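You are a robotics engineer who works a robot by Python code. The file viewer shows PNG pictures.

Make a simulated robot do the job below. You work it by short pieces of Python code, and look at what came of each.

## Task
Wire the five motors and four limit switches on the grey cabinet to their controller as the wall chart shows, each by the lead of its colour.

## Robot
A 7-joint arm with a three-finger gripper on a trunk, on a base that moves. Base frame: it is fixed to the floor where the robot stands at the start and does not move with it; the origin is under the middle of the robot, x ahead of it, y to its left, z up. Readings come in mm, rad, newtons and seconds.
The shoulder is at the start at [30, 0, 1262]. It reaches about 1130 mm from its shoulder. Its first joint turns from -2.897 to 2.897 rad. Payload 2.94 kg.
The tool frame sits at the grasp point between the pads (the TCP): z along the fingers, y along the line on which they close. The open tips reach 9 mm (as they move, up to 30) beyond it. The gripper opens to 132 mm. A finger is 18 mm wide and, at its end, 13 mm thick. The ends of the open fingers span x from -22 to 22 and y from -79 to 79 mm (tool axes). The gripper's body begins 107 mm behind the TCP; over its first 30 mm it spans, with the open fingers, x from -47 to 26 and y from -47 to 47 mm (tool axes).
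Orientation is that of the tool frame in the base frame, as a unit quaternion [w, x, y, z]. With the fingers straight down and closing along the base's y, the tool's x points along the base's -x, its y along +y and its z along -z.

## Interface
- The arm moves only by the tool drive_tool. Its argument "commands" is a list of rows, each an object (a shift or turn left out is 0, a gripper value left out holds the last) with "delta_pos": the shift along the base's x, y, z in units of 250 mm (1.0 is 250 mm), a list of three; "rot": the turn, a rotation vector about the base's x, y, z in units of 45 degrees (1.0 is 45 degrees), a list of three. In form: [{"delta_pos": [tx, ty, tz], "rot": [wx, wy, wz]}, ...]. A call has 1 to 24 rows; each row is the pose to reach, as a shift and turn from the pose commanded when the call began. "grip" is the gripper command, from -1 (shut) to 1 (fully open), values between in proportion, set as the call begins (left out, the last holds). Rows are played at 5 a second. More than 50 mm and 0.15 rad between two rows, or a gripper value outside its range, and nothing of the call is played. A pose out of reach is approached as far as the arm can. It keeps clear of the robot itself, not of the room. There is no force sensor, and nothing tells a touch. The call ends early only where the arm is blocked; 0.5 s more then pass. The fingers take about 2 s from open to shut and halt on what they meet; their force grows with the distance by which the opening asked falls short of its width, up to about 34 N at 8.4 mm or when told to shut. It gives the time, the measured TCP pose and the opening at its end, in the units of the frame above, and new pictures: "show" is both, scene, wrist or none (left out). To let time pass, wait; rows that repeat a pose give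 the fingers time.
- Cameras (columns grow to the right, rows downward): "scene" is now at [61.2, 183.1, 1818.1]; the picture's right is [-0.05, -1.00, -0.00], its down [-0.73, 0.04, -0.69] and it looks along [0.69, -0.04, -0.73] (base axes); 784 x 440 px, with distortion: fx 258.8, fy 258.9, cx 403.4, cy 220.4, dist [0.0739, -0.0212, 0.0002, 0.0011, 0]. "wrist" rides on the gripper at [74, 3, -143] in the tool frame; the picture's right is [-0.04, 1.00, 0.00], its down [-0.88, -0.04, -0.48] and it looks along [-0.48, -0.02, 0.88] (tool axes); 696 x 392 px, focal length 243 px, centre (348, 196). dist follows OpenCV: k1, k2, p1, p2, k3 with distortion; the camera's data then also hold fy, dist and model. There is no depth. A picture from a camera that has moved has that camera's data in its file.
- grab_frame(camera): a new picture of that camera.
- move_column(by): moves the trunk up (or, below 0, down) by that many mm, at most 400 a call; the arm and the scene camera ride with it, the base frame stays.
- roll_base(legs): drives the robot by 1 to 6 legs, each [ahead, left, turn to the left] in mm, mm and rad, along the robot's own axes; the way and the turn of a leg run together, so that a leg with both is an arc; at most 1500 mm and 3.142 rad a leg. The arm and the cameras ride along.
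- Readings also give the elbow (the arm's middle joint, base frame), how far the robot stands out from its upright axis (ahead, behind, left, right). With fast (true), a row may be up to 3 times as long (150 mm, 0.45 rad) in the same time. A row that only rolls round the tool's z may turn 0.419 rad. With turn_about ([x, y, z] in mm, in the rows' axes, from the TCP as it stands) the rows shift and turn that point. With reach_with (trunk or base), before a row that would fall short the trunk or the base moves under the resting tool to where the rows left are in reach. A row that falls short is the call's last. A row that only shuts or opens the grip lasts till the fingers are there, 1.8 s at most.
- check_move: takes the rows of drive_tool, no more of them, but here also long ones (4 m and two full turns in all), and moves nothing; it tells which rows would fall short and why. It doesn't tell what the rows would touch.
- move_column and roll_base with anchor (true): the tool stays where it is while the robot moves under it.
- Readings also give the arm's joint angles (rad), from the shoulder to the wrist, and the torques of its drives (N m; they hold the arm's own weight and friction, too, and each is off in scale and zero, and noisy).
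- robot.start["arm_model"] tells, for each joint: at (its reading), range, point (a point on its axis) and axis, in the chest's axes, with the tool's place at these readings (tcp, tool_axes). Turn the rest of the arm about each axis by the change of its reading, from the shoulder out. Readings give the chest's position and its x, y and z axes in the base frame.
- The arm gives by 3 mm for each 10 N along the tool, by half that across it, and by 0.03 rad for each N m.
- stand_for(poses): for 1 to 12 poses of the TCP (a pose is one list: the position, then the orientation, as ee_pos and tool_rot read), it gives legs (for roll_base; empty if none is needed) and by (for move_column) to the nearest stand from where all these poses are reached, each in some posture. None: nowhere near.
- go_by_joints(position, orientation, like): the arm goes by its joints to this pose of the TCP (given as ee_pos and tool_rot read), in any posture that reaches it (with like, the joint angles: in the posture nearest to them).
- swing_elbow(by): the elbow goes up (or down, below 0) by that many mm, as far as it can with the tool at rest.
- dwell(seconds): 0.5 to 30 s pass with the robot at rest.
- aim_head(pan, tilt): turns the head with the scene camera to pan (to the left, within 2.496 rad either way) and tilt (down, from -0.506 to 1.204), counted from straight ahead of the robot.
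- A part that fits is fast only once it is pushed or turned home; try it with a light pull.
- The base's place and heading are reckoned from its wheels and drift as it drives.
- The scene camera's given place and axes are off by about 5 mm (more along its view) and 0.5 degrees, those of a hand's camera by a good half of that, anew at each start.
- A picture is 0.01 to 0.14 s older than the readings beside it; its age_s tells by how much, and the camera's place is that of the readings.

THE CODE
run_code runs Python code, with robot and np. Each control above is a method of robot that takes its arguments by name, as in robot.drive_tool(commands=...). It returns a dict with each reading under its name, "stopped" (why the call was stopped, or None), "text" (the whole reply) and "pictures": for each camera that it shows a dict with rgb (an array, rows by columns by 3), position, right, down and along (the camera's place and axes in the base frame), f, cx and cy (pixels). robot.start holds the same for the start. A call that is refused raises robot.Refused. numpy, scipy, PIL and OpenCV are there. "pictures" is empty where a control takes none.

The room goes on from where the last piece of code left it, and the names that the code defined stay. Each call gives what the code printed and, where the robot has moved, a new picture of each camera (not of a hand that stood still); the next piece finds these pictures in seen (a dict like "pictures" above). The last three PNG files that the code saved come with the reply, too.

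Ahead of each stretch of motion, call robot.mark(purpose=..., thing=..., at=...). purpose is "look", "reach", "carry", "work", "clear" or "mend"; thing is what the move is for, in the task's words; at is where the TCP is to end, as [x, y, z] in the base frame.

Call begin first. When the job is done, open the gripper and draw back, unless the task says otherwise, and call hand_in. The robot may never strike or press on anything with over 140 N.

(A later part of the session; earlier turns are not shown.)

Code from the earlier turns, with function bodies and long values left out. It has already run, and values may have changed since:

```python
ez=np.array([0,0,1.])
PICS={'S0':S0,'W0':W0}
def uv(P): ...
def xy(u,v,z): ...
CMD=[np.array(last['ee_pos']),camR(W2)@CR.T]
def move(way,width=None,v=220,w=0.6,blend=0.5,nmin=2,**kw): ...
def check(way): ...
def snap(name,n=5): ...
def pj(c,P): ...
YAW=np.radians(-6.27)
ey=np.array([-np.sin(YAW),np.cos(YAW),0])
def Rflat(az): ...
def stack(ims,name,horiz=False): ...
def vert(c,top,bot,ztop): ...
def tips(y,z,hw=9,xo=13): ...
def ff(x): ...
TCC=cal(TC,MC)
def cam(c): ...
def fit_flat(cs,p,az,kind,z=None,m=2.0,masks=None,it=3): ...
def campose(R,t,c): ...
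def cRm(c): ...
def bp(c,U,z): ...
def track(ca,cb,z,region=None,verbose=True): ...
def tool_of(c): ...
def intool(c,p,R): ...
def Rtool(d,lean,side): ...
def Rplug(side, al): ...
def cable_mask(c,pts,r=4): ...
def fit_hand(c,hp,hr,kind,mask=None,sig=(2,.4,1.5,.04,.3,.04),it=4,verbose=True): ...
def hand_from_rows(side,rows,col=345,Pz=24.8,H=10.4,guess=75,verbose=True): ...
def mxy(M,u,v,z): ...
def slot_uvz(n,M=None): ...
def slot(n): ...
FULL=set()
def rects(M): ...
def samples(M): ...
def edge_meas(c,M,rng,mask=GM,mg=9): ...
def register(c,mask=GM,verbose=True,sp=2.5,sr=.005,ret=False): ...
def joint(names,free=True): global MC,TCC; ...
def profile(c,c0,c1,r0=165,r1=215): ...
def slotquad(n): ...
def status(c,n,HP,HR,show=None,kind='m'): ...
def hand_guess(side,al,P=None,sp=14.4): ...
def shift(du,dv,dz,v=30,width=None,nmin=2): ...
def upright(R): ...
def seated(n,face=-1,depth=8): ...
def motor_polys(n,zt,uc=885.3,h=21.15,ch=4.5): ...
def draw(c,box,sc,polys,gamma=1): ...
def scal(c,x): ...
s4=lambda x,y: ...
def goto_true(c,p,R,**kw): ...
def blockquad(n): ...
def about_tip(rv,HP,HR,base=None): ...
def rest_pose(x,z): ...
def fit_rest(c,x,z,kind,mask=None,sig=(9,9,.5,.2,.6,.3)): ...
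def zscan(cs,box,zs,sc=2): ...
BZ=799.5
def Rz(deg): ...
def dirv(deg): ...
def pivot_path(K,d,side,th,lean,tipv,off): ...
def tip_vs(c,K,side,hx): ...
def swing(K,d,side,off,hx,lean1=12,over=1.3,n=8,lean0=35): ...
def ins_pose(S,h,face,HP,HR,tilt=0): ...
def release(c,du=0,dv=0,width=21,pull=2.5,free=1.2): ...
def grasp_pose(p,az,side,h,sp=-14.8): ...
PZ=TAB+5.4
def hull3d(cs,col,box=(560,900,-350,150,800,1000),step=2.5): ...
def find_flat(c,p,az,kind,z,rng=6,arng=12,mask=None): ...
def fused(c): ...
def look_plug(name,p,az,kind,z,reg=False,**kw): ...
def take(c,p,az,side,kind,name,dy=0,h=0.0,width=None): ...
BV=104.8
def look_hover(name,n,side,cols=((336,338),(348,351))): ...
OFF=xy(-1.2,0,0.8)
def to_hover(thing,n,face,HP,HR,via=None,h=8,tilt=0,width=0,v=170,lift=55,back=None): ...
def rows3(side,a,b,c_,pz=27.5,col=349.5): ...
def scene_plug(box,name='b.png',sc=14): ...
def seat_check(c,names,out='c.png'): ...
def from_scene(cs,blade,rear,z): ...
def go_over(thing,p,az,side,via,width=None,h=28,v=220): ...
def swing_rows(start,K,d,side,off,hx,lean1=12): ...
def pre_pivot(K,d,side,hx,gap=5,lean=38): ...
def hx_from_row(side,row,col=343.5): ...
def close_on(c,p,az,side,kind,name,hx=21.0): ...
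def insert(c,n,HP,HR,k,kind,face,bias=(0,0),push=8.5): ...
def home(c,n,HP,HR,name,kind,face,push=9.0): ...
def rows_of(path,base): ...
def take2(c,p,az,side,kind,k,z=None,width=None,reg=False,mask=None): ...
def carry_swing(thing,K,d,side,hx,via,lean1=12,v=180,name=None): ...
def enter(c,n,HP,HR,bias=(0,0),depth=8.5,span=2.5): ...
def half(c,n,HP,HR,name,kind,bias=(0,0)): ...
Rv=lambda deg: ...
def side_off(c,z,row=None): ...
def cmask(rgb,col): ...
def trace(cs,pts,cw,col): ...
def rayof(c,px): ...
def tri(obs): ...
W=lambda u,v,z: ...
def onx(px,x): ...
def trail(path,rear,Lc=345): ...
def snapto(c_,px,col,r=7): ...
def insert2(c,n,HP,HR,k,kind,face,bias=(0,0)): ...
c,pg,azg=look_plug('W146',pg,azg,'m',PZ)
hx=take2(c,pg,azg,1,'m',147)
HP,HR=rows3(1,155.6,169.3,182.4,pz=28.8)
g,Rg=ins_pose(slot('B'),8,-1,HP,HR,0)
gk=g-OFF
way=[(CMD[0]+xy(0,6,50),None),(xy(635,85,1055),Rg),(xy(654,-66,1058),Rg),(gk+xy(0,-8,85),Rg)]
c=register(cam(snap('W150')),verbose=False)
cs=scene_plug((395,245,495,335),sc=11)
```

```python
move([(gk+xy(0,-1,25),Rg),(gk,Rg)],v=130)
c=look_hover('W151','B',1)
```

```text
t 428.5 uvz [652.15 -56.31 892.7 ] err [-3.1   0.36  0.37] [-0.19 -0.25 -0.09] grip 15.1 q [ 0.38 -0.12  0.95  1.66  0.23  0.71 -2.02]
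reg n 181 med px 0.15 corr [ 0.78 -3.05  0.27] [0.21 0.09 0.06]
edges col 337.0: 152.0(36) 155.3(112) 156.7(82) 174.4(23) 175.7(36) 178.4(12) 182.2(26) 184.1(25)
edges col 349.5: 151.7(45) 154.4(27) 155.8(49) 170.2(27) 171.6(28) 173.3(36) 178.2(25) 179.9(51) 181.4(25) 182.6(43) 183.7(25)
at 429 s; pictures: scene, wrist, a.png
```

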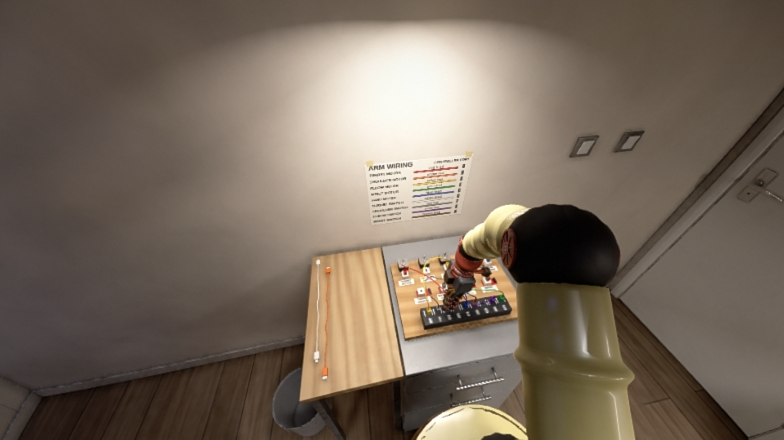

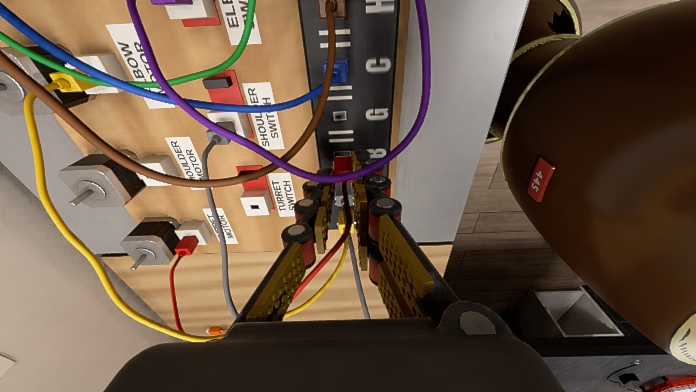

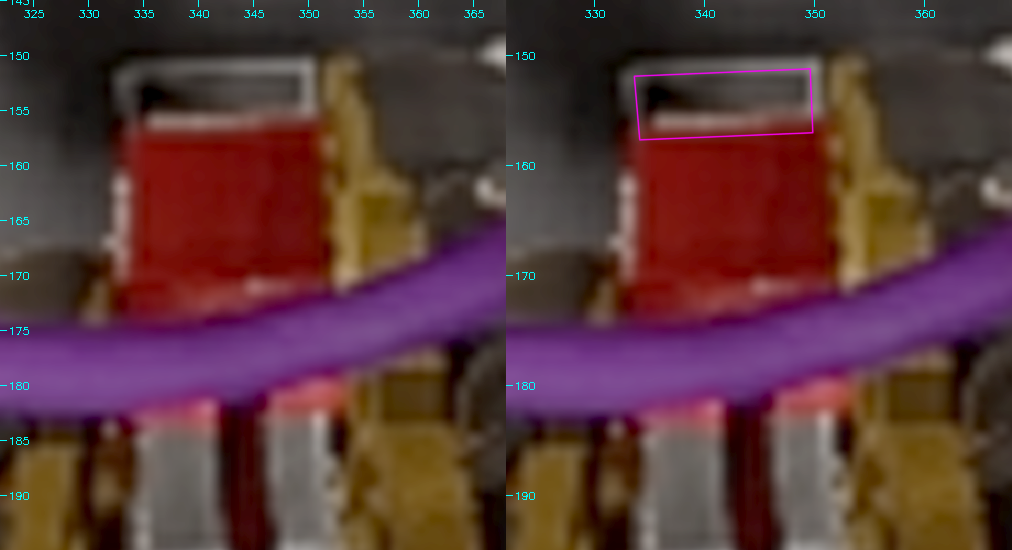

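```python
HP,HR=rows3(1,155.8,169.5,182.5,pz=28.8)
for s in(1,-1): print(pj(TCC,HP+HR@np.array([8,-4.5*HR[1,1],s*2.03])))
c=insert2(c,'B',HP,HR,152,'m',-1)
```

```text
P x,z, swing [ 5.77 28.51 81.17] res [ 0.49  1.   -1.55 -0.41  0.09] tip [ 9.21  0.   50.65]
[337.76 155.53]
[338.08 159.85]
tip-slot uvz [-1.43 -1.33  8.13] tilt u,v deg 0.1 -0.0 twist -0.1 tool-cmd [-2.69 -1.45  0.94]
half [-0.06, -12.11, -18.74, -10.04]
edges col 349.5: 155.3(28) 170.4(52) 171.7(19) 183.6(43)
tip-slot uvz [-0.   -0.05 -3.22] tilt u,v deg -0.1 -0.2 twist -0.1 tool-cmd [-2.58 -1.34  6.22]
home [-0.95, -7.02, -13.84, -8.58]
edges col 349.5: 155.4(25) 170.4(53) 171.7(22) 181.0(20) 182.4(178) 184.1(167)
tip-slot uvz [ 0.15 -0.06 -7.81] tilt u,v deg -0.3 -0.0 twist 0.1 tool-cmd [-2.24 -1.51 11.  ]
at 431 s; pictures: scene, wrist, a.png
```

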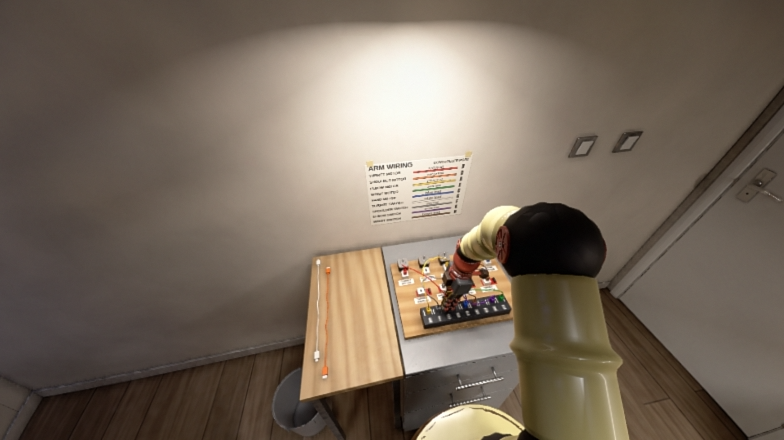

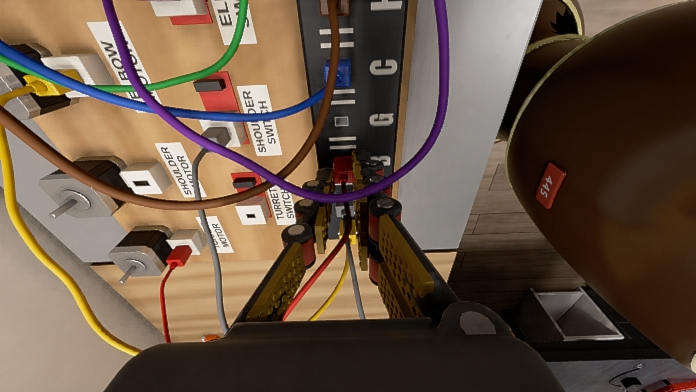

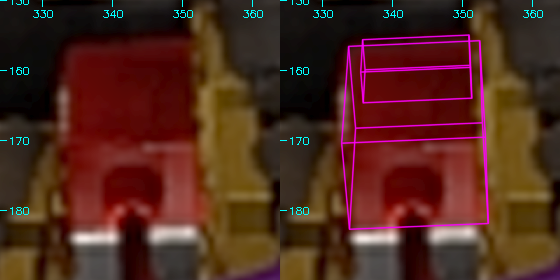

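```python
release(c,width=23,free=0.9)
FULL.add('B')
move([(CMD[0]-45*CMD[1][:,2],None)],v=100)
c=register(cam(snap('W154')),verbose=False)
seat_check(c,[('B',-1),('F',-1),('C',-1),('M1',-1),('S2',-1)])
```

```text
t 431.9 uvz [654.65 -55.23 877.  ] err [-2.03  0.12 -1.94] [0.1  0.4  0.12] grip 15.1 q [ 0.38 -0.09  0.96  1.64  0.23  0.69 -2.02]
light pull: hand rose 0.0 mm [-1.19, -19.21, -25.06, -12.72]
open 23.0 432.9
t 434.4 uvz [655.98 -60.92 926.2 ] err [-0.7   1.38  2.8 ] [-0.19 -0.26  0.07] grip 23.0 q [ 0.39 -0.15  0.91  1.66  0.21  0.78 -2.01]
at 434 s; pictures: scene, wrist, c.png
```

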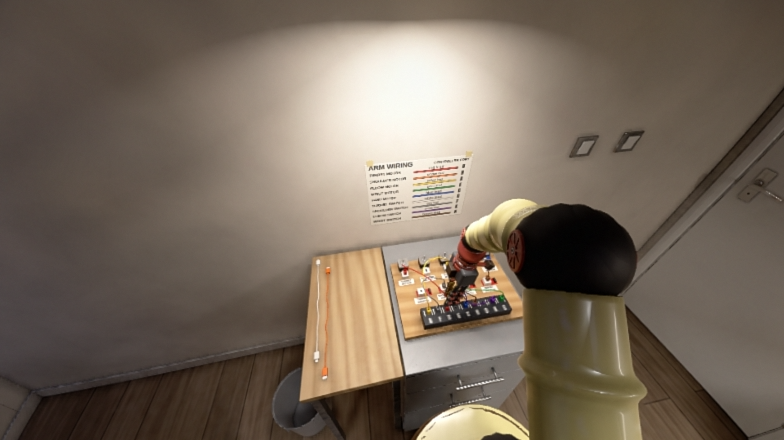

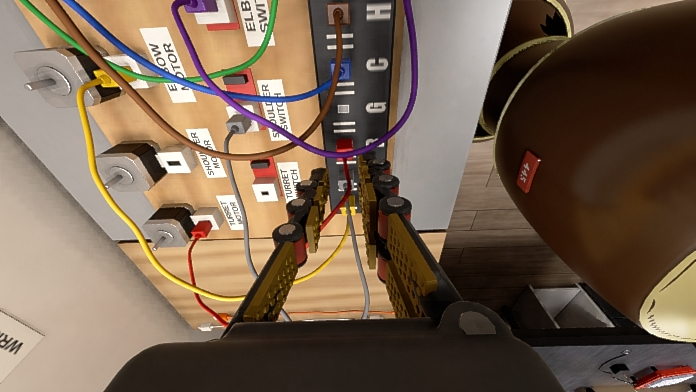

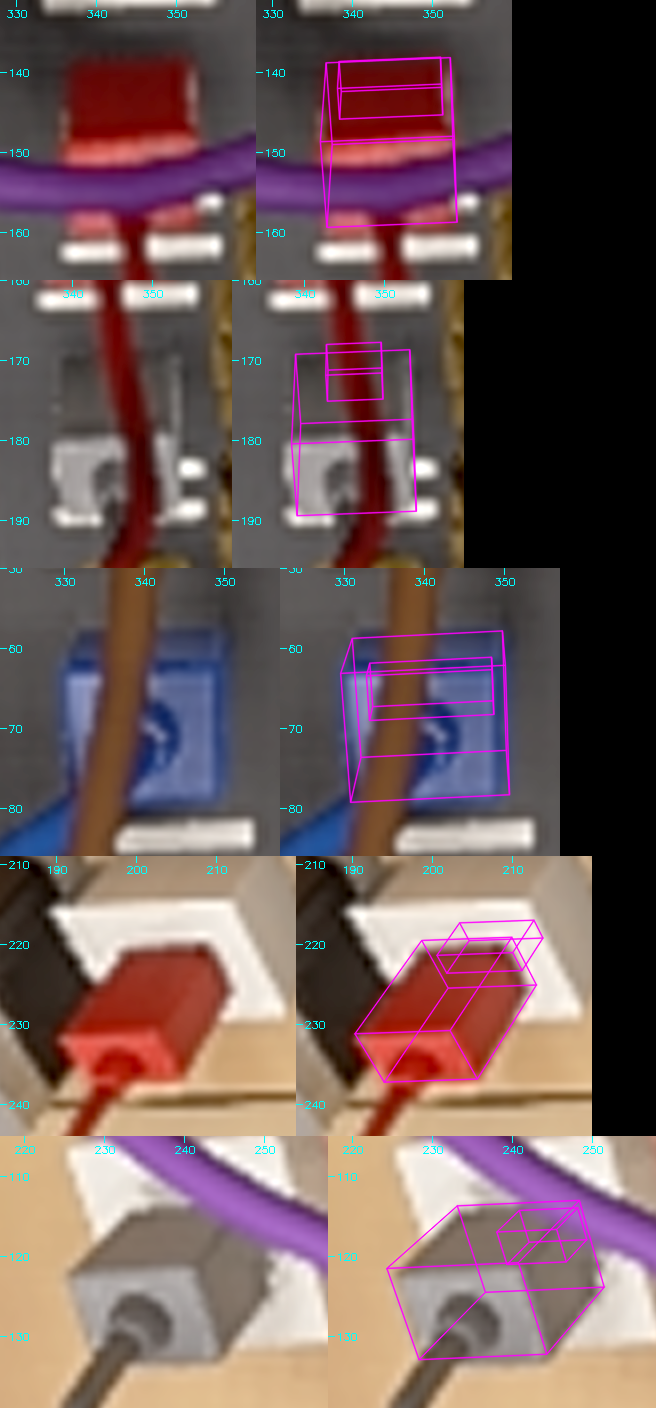

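```python
c150=register(cam(PICS['W150']),verbose=False)
trace(cs,[(423.5,285),(423,272),(424.5,265),(428,260),(433,258),(438,257),(443,257.7)],c150,'yellow')
trace(cs,[(404,264.5),(410,263.7),(420,263),(430,264),(440,269)],c150,'red')
pg=xy(959.4,367,PZ); azg=YAW
go_over('orange lead',pg,azg,-1,[(CMD[0]-125*CMD[1][:,2],None),(xy(740,110,1050),Rv(235)),(xy(890,310,935),Rv(190))],width=25,h=16)
c,pg,azg=look_plug('W155',pg,azg,'m',PZ)
cs=scene_plug((395,245,515,335),sc=9)
```

```text
yellow (423.5, 285) []
yellow (423, 272) [[739, 11, 953]]
yellow (424.5, 265) [[769, -3, 951]]
yellow (428, 260) [[811, -29, 922]]
yellow (433, 258) [[874, -74, 849], [829, -55, 907]]
yellow (438, 257) [[830, -76, 907]]
yellow (443, 257.7) [[830, -97, 898], [784, -76, 956]]
red (404, 264.5) [[824, 60, 902], [810, 63, 920], [791, 67, 944], [784, 69, 954]]
red (410, 263.7) [[796, 44, 937], [777, 49, 962]]
red (420, 263) [[786, 9, 944], [780, 11, 952], [764, 16, 973], [753, 20, 987]]
red (430, 264) [[772, -24, 948], [729, -7, 1005]]
red (440, 269) []
every row is in reach
t 439.4 uvz [937.58 367.39 827.4 ] err [-0.52  0.39  2.1 ] [-0.22 -0.13  0.31] grip 25.2 q [-0.33  0.94  0.43  0.69 -0.    1.08  0.44]
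plug [959.3  366.81 782.9 ] az -0.6 in tool [-21.84  -0.07  44.1 ] true-cmd [-0.68 -0.09  1.68]
at 439 s; pictures: scene, wrist, a.png, b.png
```

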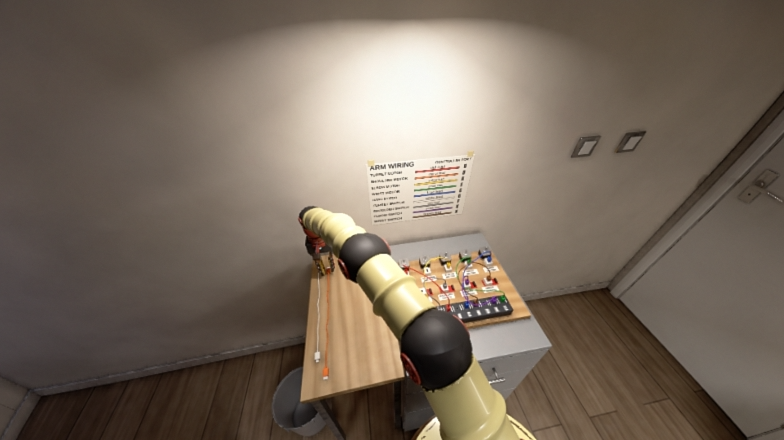

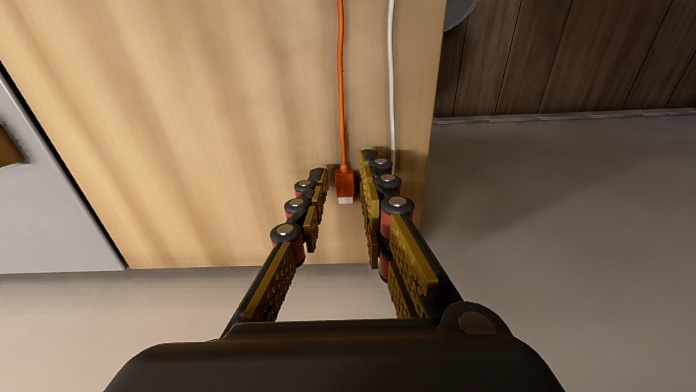

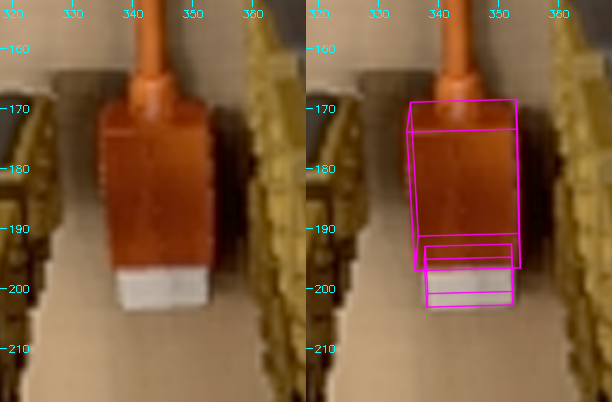

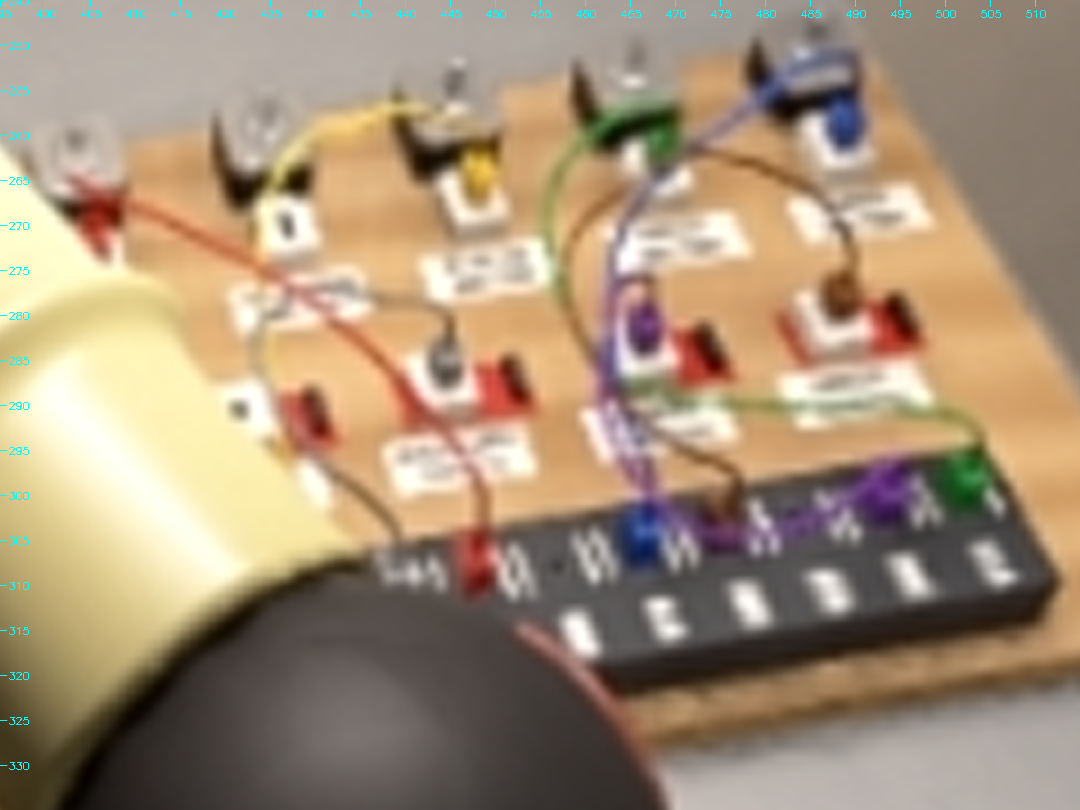

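```python
cs155=cs
hx=take2(c,pg,azg,-1,'m',156)
```

```text
low look [959.02 367.16 782.9 ] az -0.4 [-21.44   0.84  29.46]
last step [ 0.44  0.68 -3.37]
t 442.1 uvz [937.8  367.22 807.4 ] err [-1.62 -0.57  0.15] [-0.28 -0.03  0.16] grip 15.1 q [-0.33  0.97  0.43  0.67  0.    1.07  0.45]
edges col 343.5: 206.5(139) 211.3(14) 213.2(91) 214.8(15)
hx 20.9 [-0.25, -36.47, -26.91, -12.84]
at 442 s; pictures: scene, wrist, a.png
```

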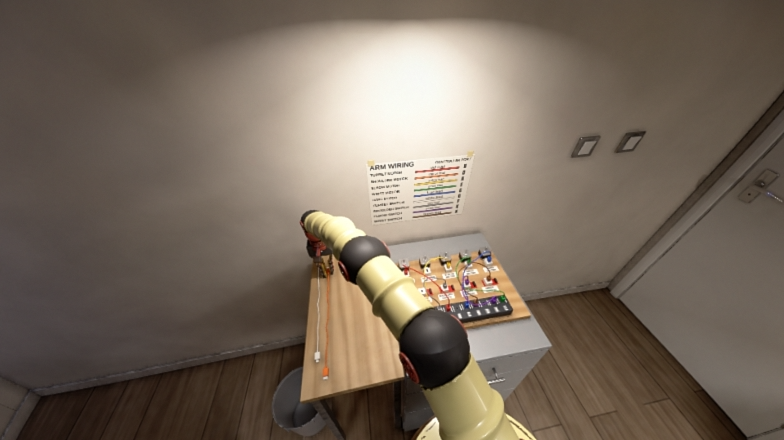

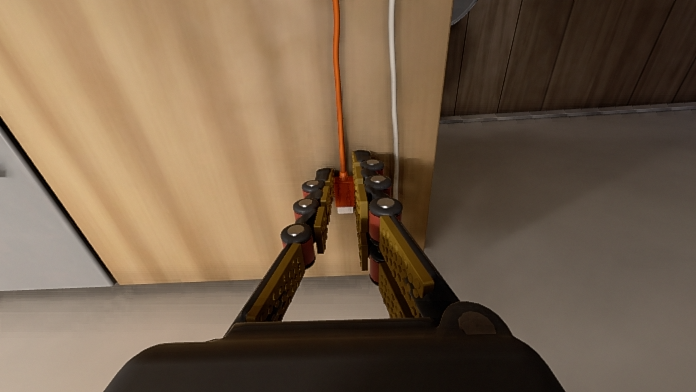

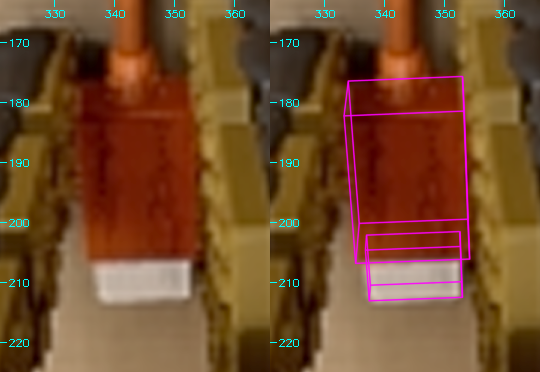

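```python
carry_swing('orange lead',xy(895,BV,BZ-4),-ey,-1,hx,[(CMD[0]+xy(-1,-5,30),None)],lean1=12,name='W158')
```

```text
every row is in reach
t 448.5 uvz [895.27 109.73 845.9 ] err [-0.93  2.74  1.83] [ 0.02  0.2  -0.23] grip 15.1 q [0.07 0.58 0.57 1.16 0.29 0.84 1.42]
edges col 337.0: 169.4(12) 171.6(22) 177.8(19) 180.6(29) 182.4(47) 184.0(32) 186.9(13) 196.3(41) 197.8(22)
edges col 349.5: 167.4(22) 171.3(13) 173.4(16) 176.1(18) 177.5(36) 178.9(16) 182.3(43) 183.7(12) 194.6(32) 196.6(27) 207.3(13)
at 449 s; pictures: scene, wrist, a.png
```

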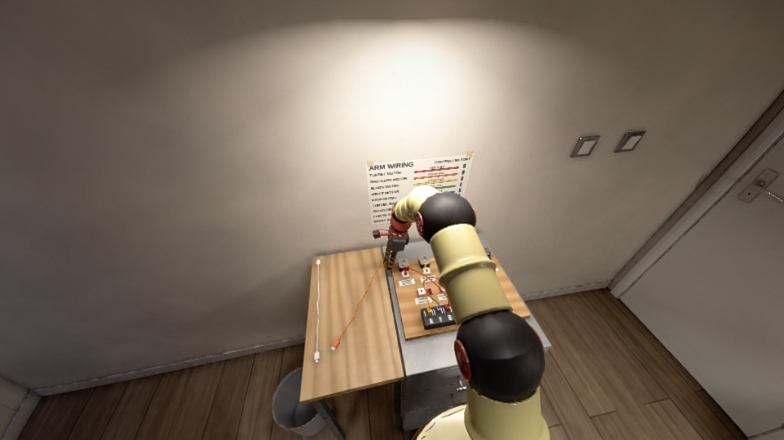

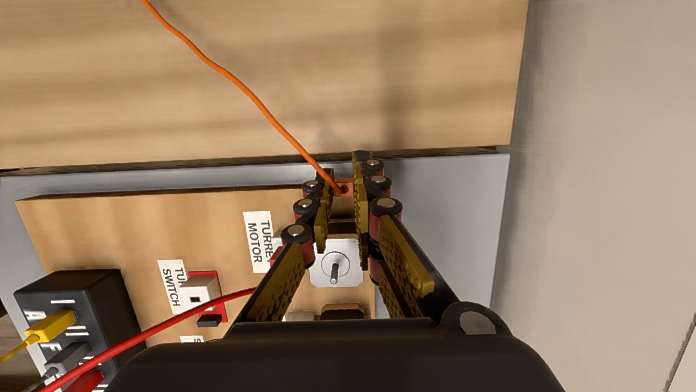

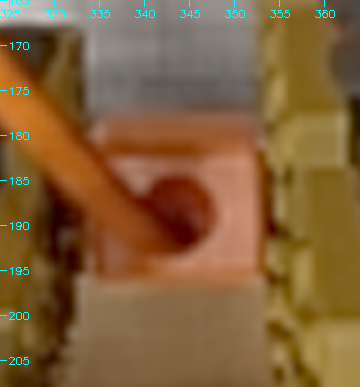

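```python
HP,HR=rows3(-1,177.3,181.6,195.7,pz=28.5)
g,Rg=ins_pose(slot('M2'),8,-1,HP,HR,2); g=g-OFF; robot.mark(purpose='carry',thing='orange lead, plug to the shoulder motor',at=(g-16*ez).tolist())
way=[(xy(893,118,930),Rg),(xy(885,-32,928),Rg),(g+xy(2,0,18),Rg),(g,Rg)]; check(way); move(way,v=120,w=.6,width=0,blend=.4)
c=look_hover('W159','M2',-1)
```

```text
P x,z, swing [-7.58 28.38 75.09] res [ 0.03  0.34 -0.43 -0.18 -0.69] tip [-13.34   0.    50.02]
every row is in reach
t 452.2 uvz [841.54 -36.71 876.  ] err [-1.85 -0.4   0.19] [-0.15  0.05 -0.12] grip 14.6 q [0.32 0.42 0.62 1.31 0.35 0.84 1.11]
reg n 208 med px 0.15 corr [ 1.58 -1.14  0.89] [-0.09 -0.06 -0.04]
edges col 337.0: 182.5(56) 196.3(99) 197.7(21)
edges col 349.5: 166.5(63) 172.4(15) 175.2(12) 177.1(74) 179.0(15) 180.3(32) 181.9(70) 186.4(13) 195.5(70) 196.9(27)
at 452 s; pictures: scene, wrist, a.png
```

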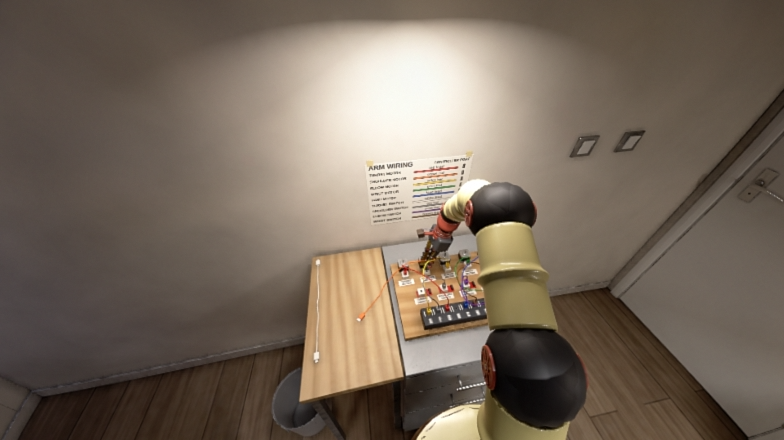

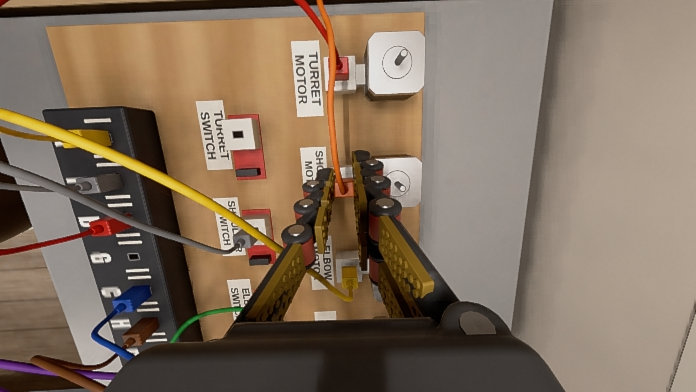

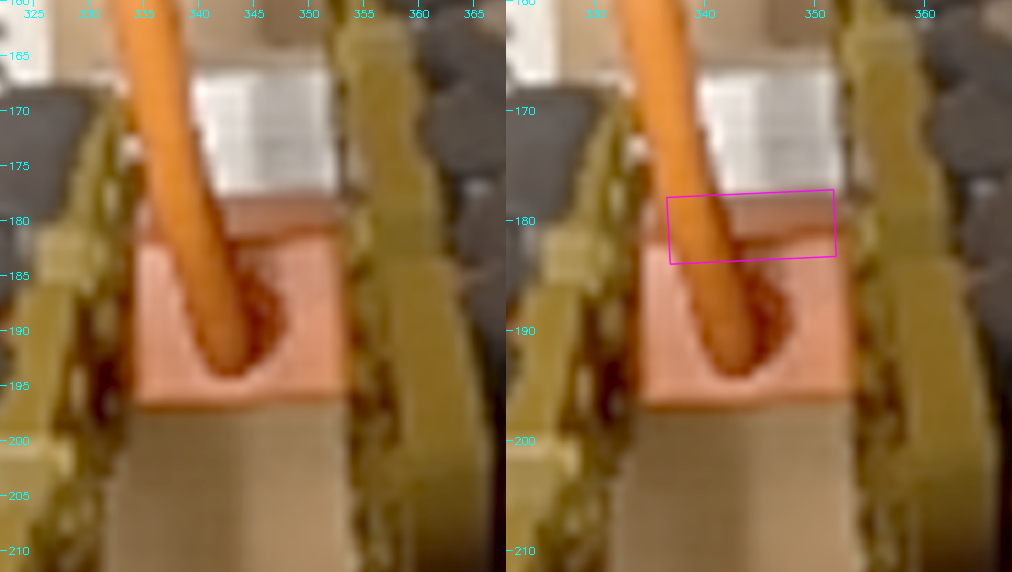

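```python
HP,HR=rows3(-1,177.2,181.4,195.7,pz=28.5)
c=insert2(c,'M2',HP,HR,160,'m',-1,bias=(-.35,0))
```

```text
P x,z, swing [-7.46 28.31 75.06] res [ 0.07  0.69 -0.84 -0.27 -0.65] tip [-13.23   0.    49.96]
tip-slot uvz [0.17 0.01 7.97] tilt u,v deg 2.0 -0.2 twist -0.1 tool-cmd [-1.06  0.04  0.68]
half [2.76, -22.26, -19.91, -8.93]
edges col 349.5: 173.6(18) 177.4(60) 179.0(19) 180.5(47) 182.2(53) 190.8(13) 194.6(17) 196.2(66) 197.6(96) 199.1(13)
tip-slot uvz [ 0.48  0.26 -2.57] tilt u,v deg 2.2 -0.1 twist -0.1 tool-cmd [-0.35  0.2   6.6 ]
home [2.66, -16.98, -16.27, -8.69]
edges col 349.5: 173.5(12) 177.4(69) 178.9(25) 180.5(46) 182.3(52) 190.5(12) 195.0(18) 196.5(85) 198.4(108)
tip-slot uvz [ 0.54  0.16 -7.69] tilt u,v deg 2.2 0.1 twist -0.1 tool-cmd [-0.32  0.01 11.11]
at 455 s; pictures: scene, wrist, a.png
```

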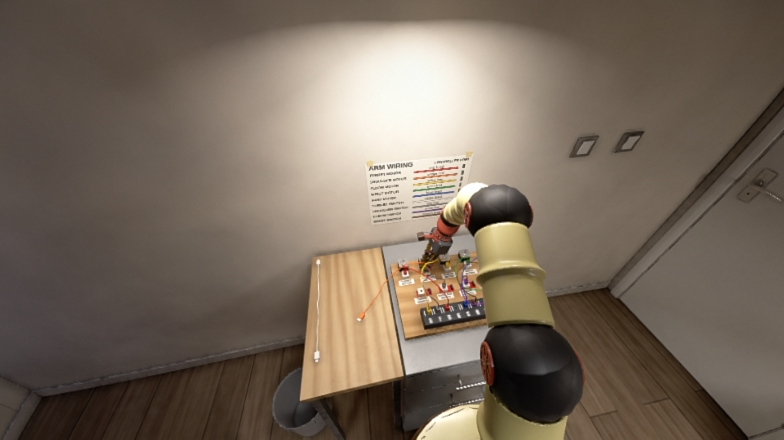

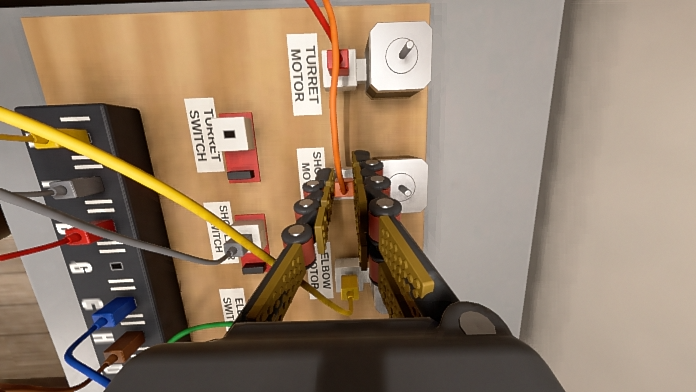

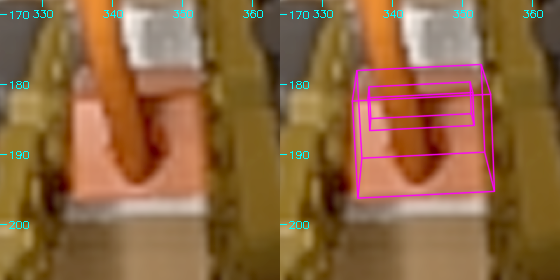

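```python
release(c,du=-1.2,width=20.5,free=0.7)
FULL.add('M2')
cs=scene_plug((345,295,395,330),sc=18)
p0=CMD[0].copy()
move([(p0+xy(0,0,18),None),(p0+xy(16,20,42),None)],v=75)
c=register(cam(snap('W162')),verbose=False)
seat_check(c,[('M2',-1),('M1',-1),('M3',-1),('S2',-1)])
```

```text
t 455.4 uvz [841.91 -36.37 861.3 ] err [ 0.24 -0.04 -1.32] [ 0.11 -0.19 -0.07] grip 14.6 q [0.32 0.43 0.63 1.31 0.37 0.81 1.1 ]
light pull: hand rose -0.1 mm [2.76, -29.2, -25.92, -11.6]
open 20.4 456.3
t 458.0 uvz [855.35 -15.88 905.  ] err [-2.32  0.45  0.38] [-0.15  0.05 -0.12] grip 20.5 q [0.28 0.41 0.59 1.29 0.34 0.89 1.17]
at 458 s; pictures: scene, wrist, b.png, c.png
```

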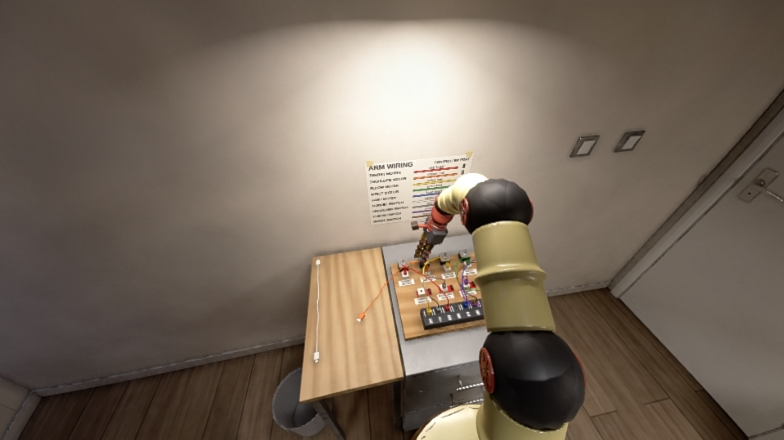

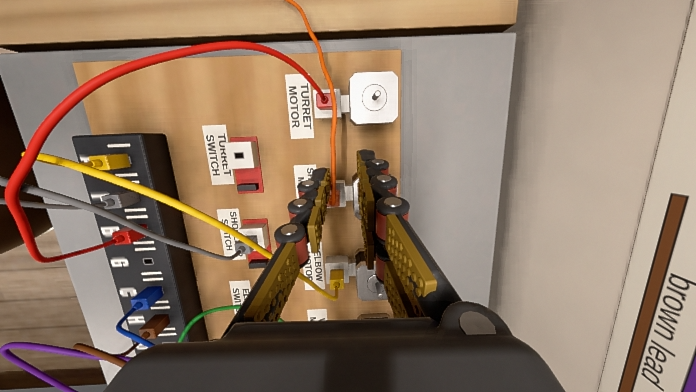

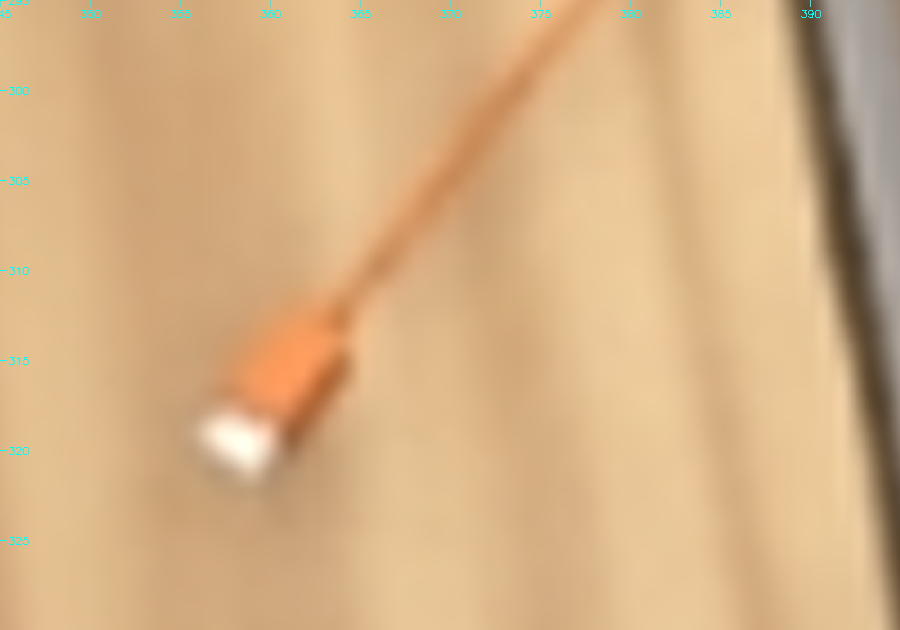

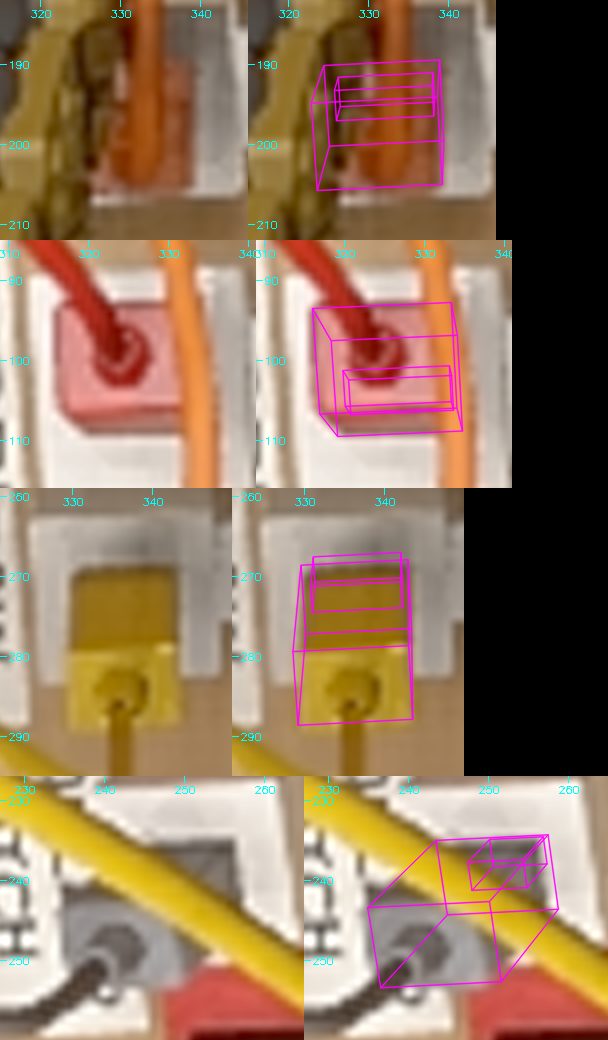

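```python
pg,azg=from_scene(cs,(358.2,319.5),(363,313.2),PZ)
go_over('orange lead, second plug',pg,azg,1,[(CMD[0]+xy(12,0,45),None),(xy(880,70,965),None),(xy(820,190,940),Rv(112))],width=25,h=18)
c,pg,azg=look_plug('W163',pg,azg,'m',PZ)
```

```text
[708.57 251.38 782.9 ] 135.41750977235472
every row is in reach
t 461.7 uvz [722.27 234.89 829.3 ] err [-1.48 -1.54  2.  ] [-0.32  0.11 -0.07] grip 24.9 q [-0.28  0.29  0.72  1.52 -0.01  0.6   1.18]
plug [707.01 249.67 782.9 ] az 138.5 in tool [21.09 -0.1  45.95] true-cmd [-1.61 -1.37  1.58]
at 462 s; pictures: scene, wrist, a.png
```

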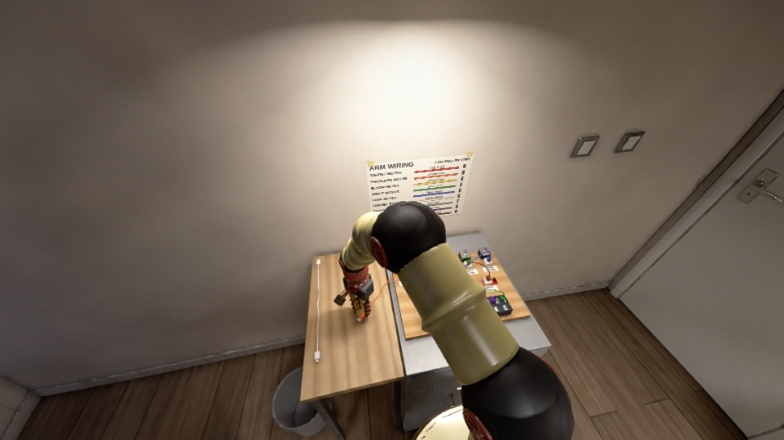

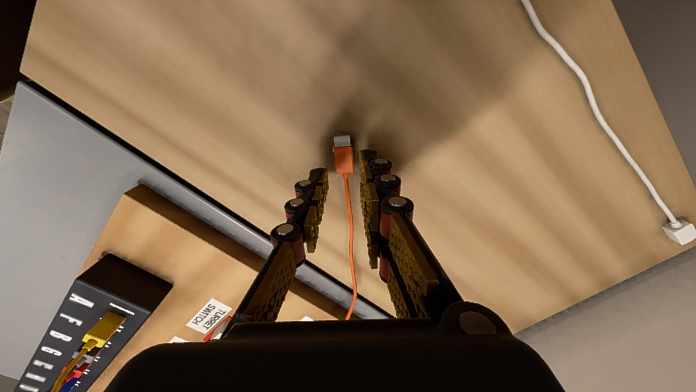

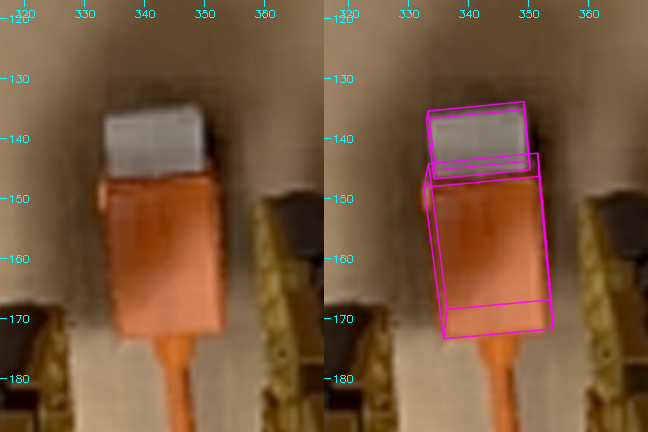

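```python
hx=take2(c,pg,azg,1,'m',164)
```

```text
low look [705.75 250.35 782.9 ] az 137.7 [21.31 -0.52 28.99]
last step [-0.77 -0.35 -2.87]
t 464.7 uvz [721.8  237.35 808.5 ] err [-1.79  0.59  0.65] [-0.25  0.41 -0.07] grip 15.0 q [-0.28  0.33  0.73  1.51  0.    0.57  1.12]
edges col 343.5: 146.6(13) 150.6(13) 155.4(81) 156.6(49)
hx 19.9 [0.74, -23.09, -22.46, -10.3]
at 465 s; pictures: scene, wrist, a.png
```

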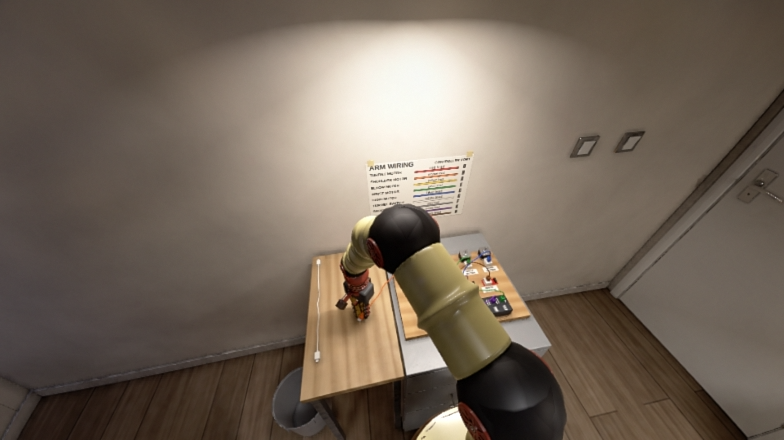

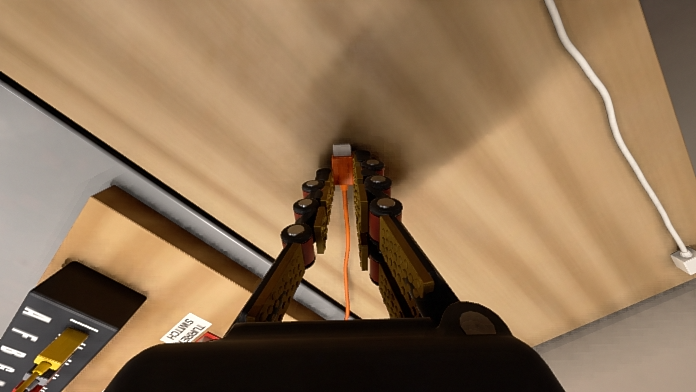

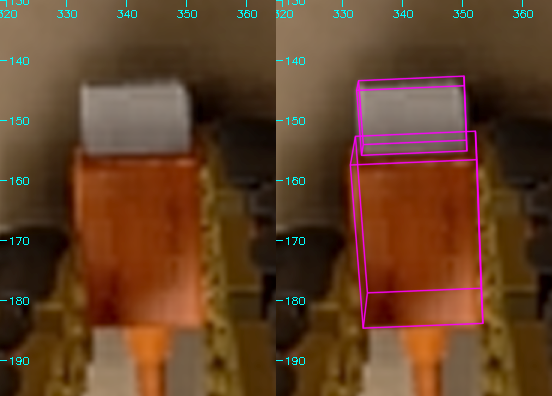

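```python
carry_swing('orange lead, second plug',xy(638,BV+1.1,BZ-4),dirv(260),1,hx,[(CMD[0]+xy(2,-4,35),None),(xy(690,185,895),Rv(200))],lean1=8,name='W166')
cs=scene_plug((385,245,505,345),sc=9)
```

```text
every row is in reach
t 472.5 uvz [637.9  110.93 844.6 ] err [-2.01  1.02  1.62] [ 0.11 -0.09 -0.04] grip 15.0 q [-0.01 -0.17  1.1   1.67  0.27  0.53 -1.51]
edges col 337.0: 155.2(12) 156.6(40) 168.6(33) 175.3(17) 181.0(13) 182.7(111) 184.7(12)
edges col 349.5: 155.7(31) 168.4(37) 169.9(20) 182.4(140) 183.8(34)
at 473 s; pictures: scene, wrist, a.png, b.png
```

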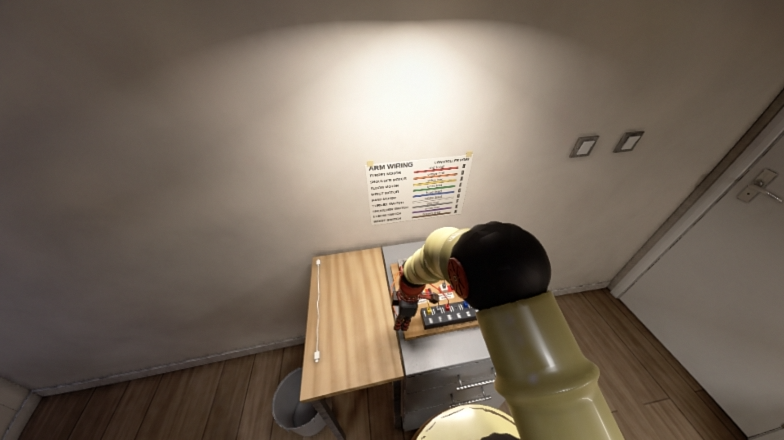

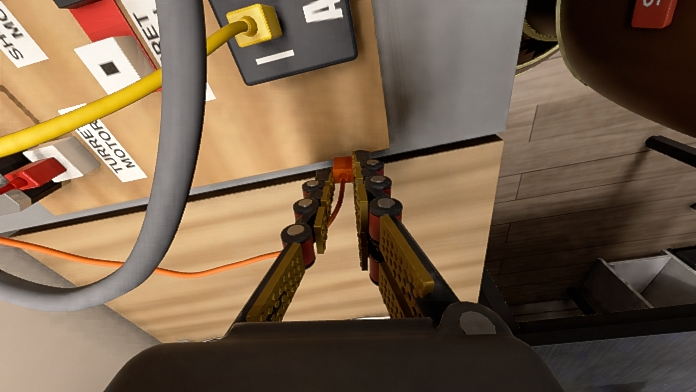

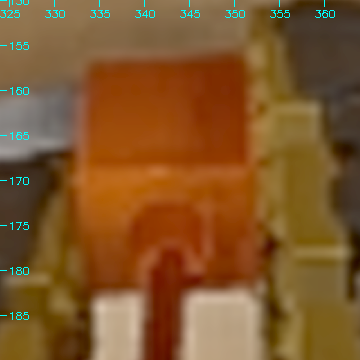

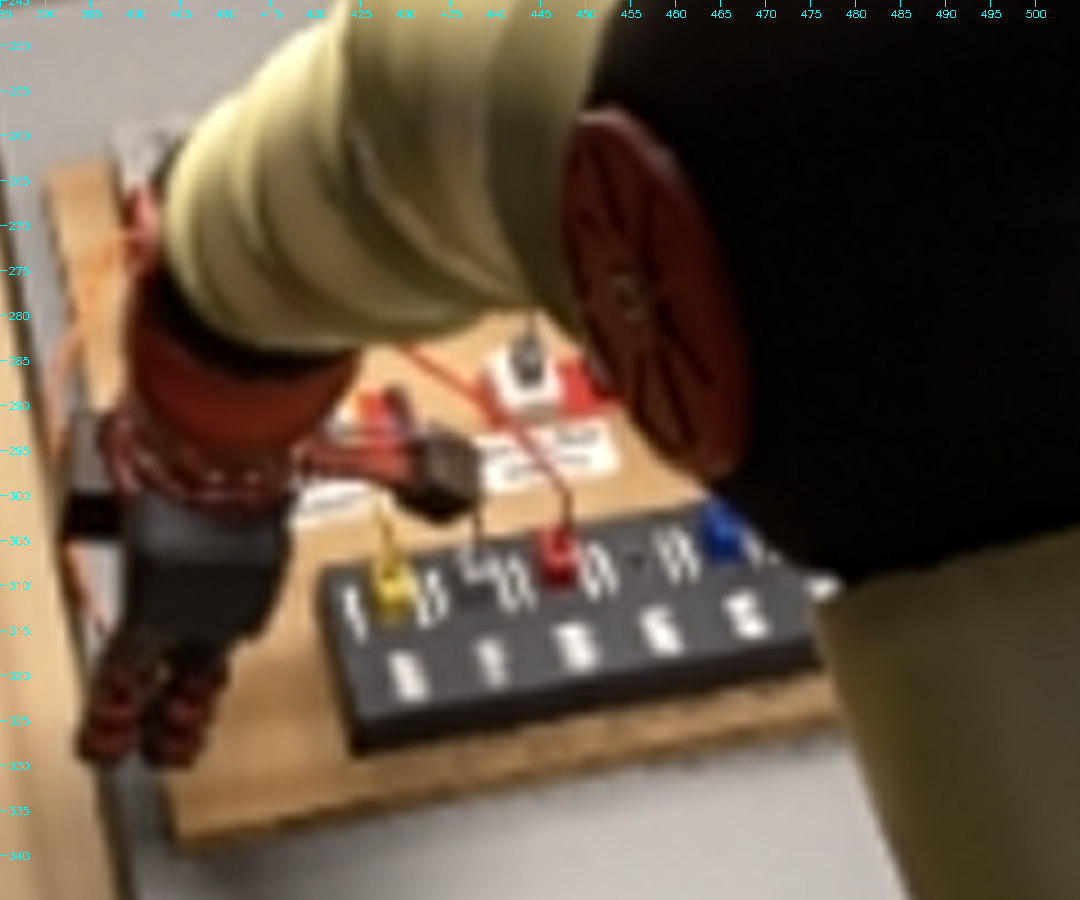

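```python
HP,HR=rows3(1,155.7,168.2,182.3,pz=28.8)
g,Rg=ins_pose(slot('D'),8,-1,HP,HR,0); print(uv(g),Rg); gk=g-OFF
robot.mark(purpose='carry',thing='orange lead, plug to port D',at=(gk-16*ez).tolist())
way=[(CMD[0]+xy(-2,14,50),None),(xy(690,140,1030),Rg),(xy(740,0,1068),Rg),(xy(668,-182,1045),Rg),(gk+xy(0,0,95),Rg)]; check(way); move(way,v=170,w=.6,width=0)
c=register(cam(snap('W167')),verbose=False); profile(c,336,338,150,190); profile(c,348,351,150,190)
cs=scene_plug((395,240,520,335),sc=9)
```

```text
P x,z, swing [ 6.3  28.21 83.43] res [ 0.94  2.2  -3.25 -0.84  0.27] tip [ 8.86  0.   50.46]
[ 653.8  -191.23  892.83] [[-0.11 -0.99  0.01]
 [-0.99  0.11  0.11]
 [-0.11  0.   -0.99]]
every row is in reach
t 477.4 uvz [ 652.38 -191.19  984.  ] err [-2.62  0.04 -3.03] [-0.15 -0.05 -0.07] grip 15.0 q [ 0.62 -0.12  0.83  1.54  0.12  0.94 -2.16]
edges col 337.0: 155.4(14) 156.7(49) 170.4(36) 171.7(16) 178.5(22) 181.3(15) 182.6(29) 183.7(23)
edges col 349.5: 151.6(65) 156.1(36) 169.1(109) 170.7(25) 182.3(43) 184.5(187) 186.4(228) 188.0(20)
at 477 s; pictures: scene, wrist, b.png
```

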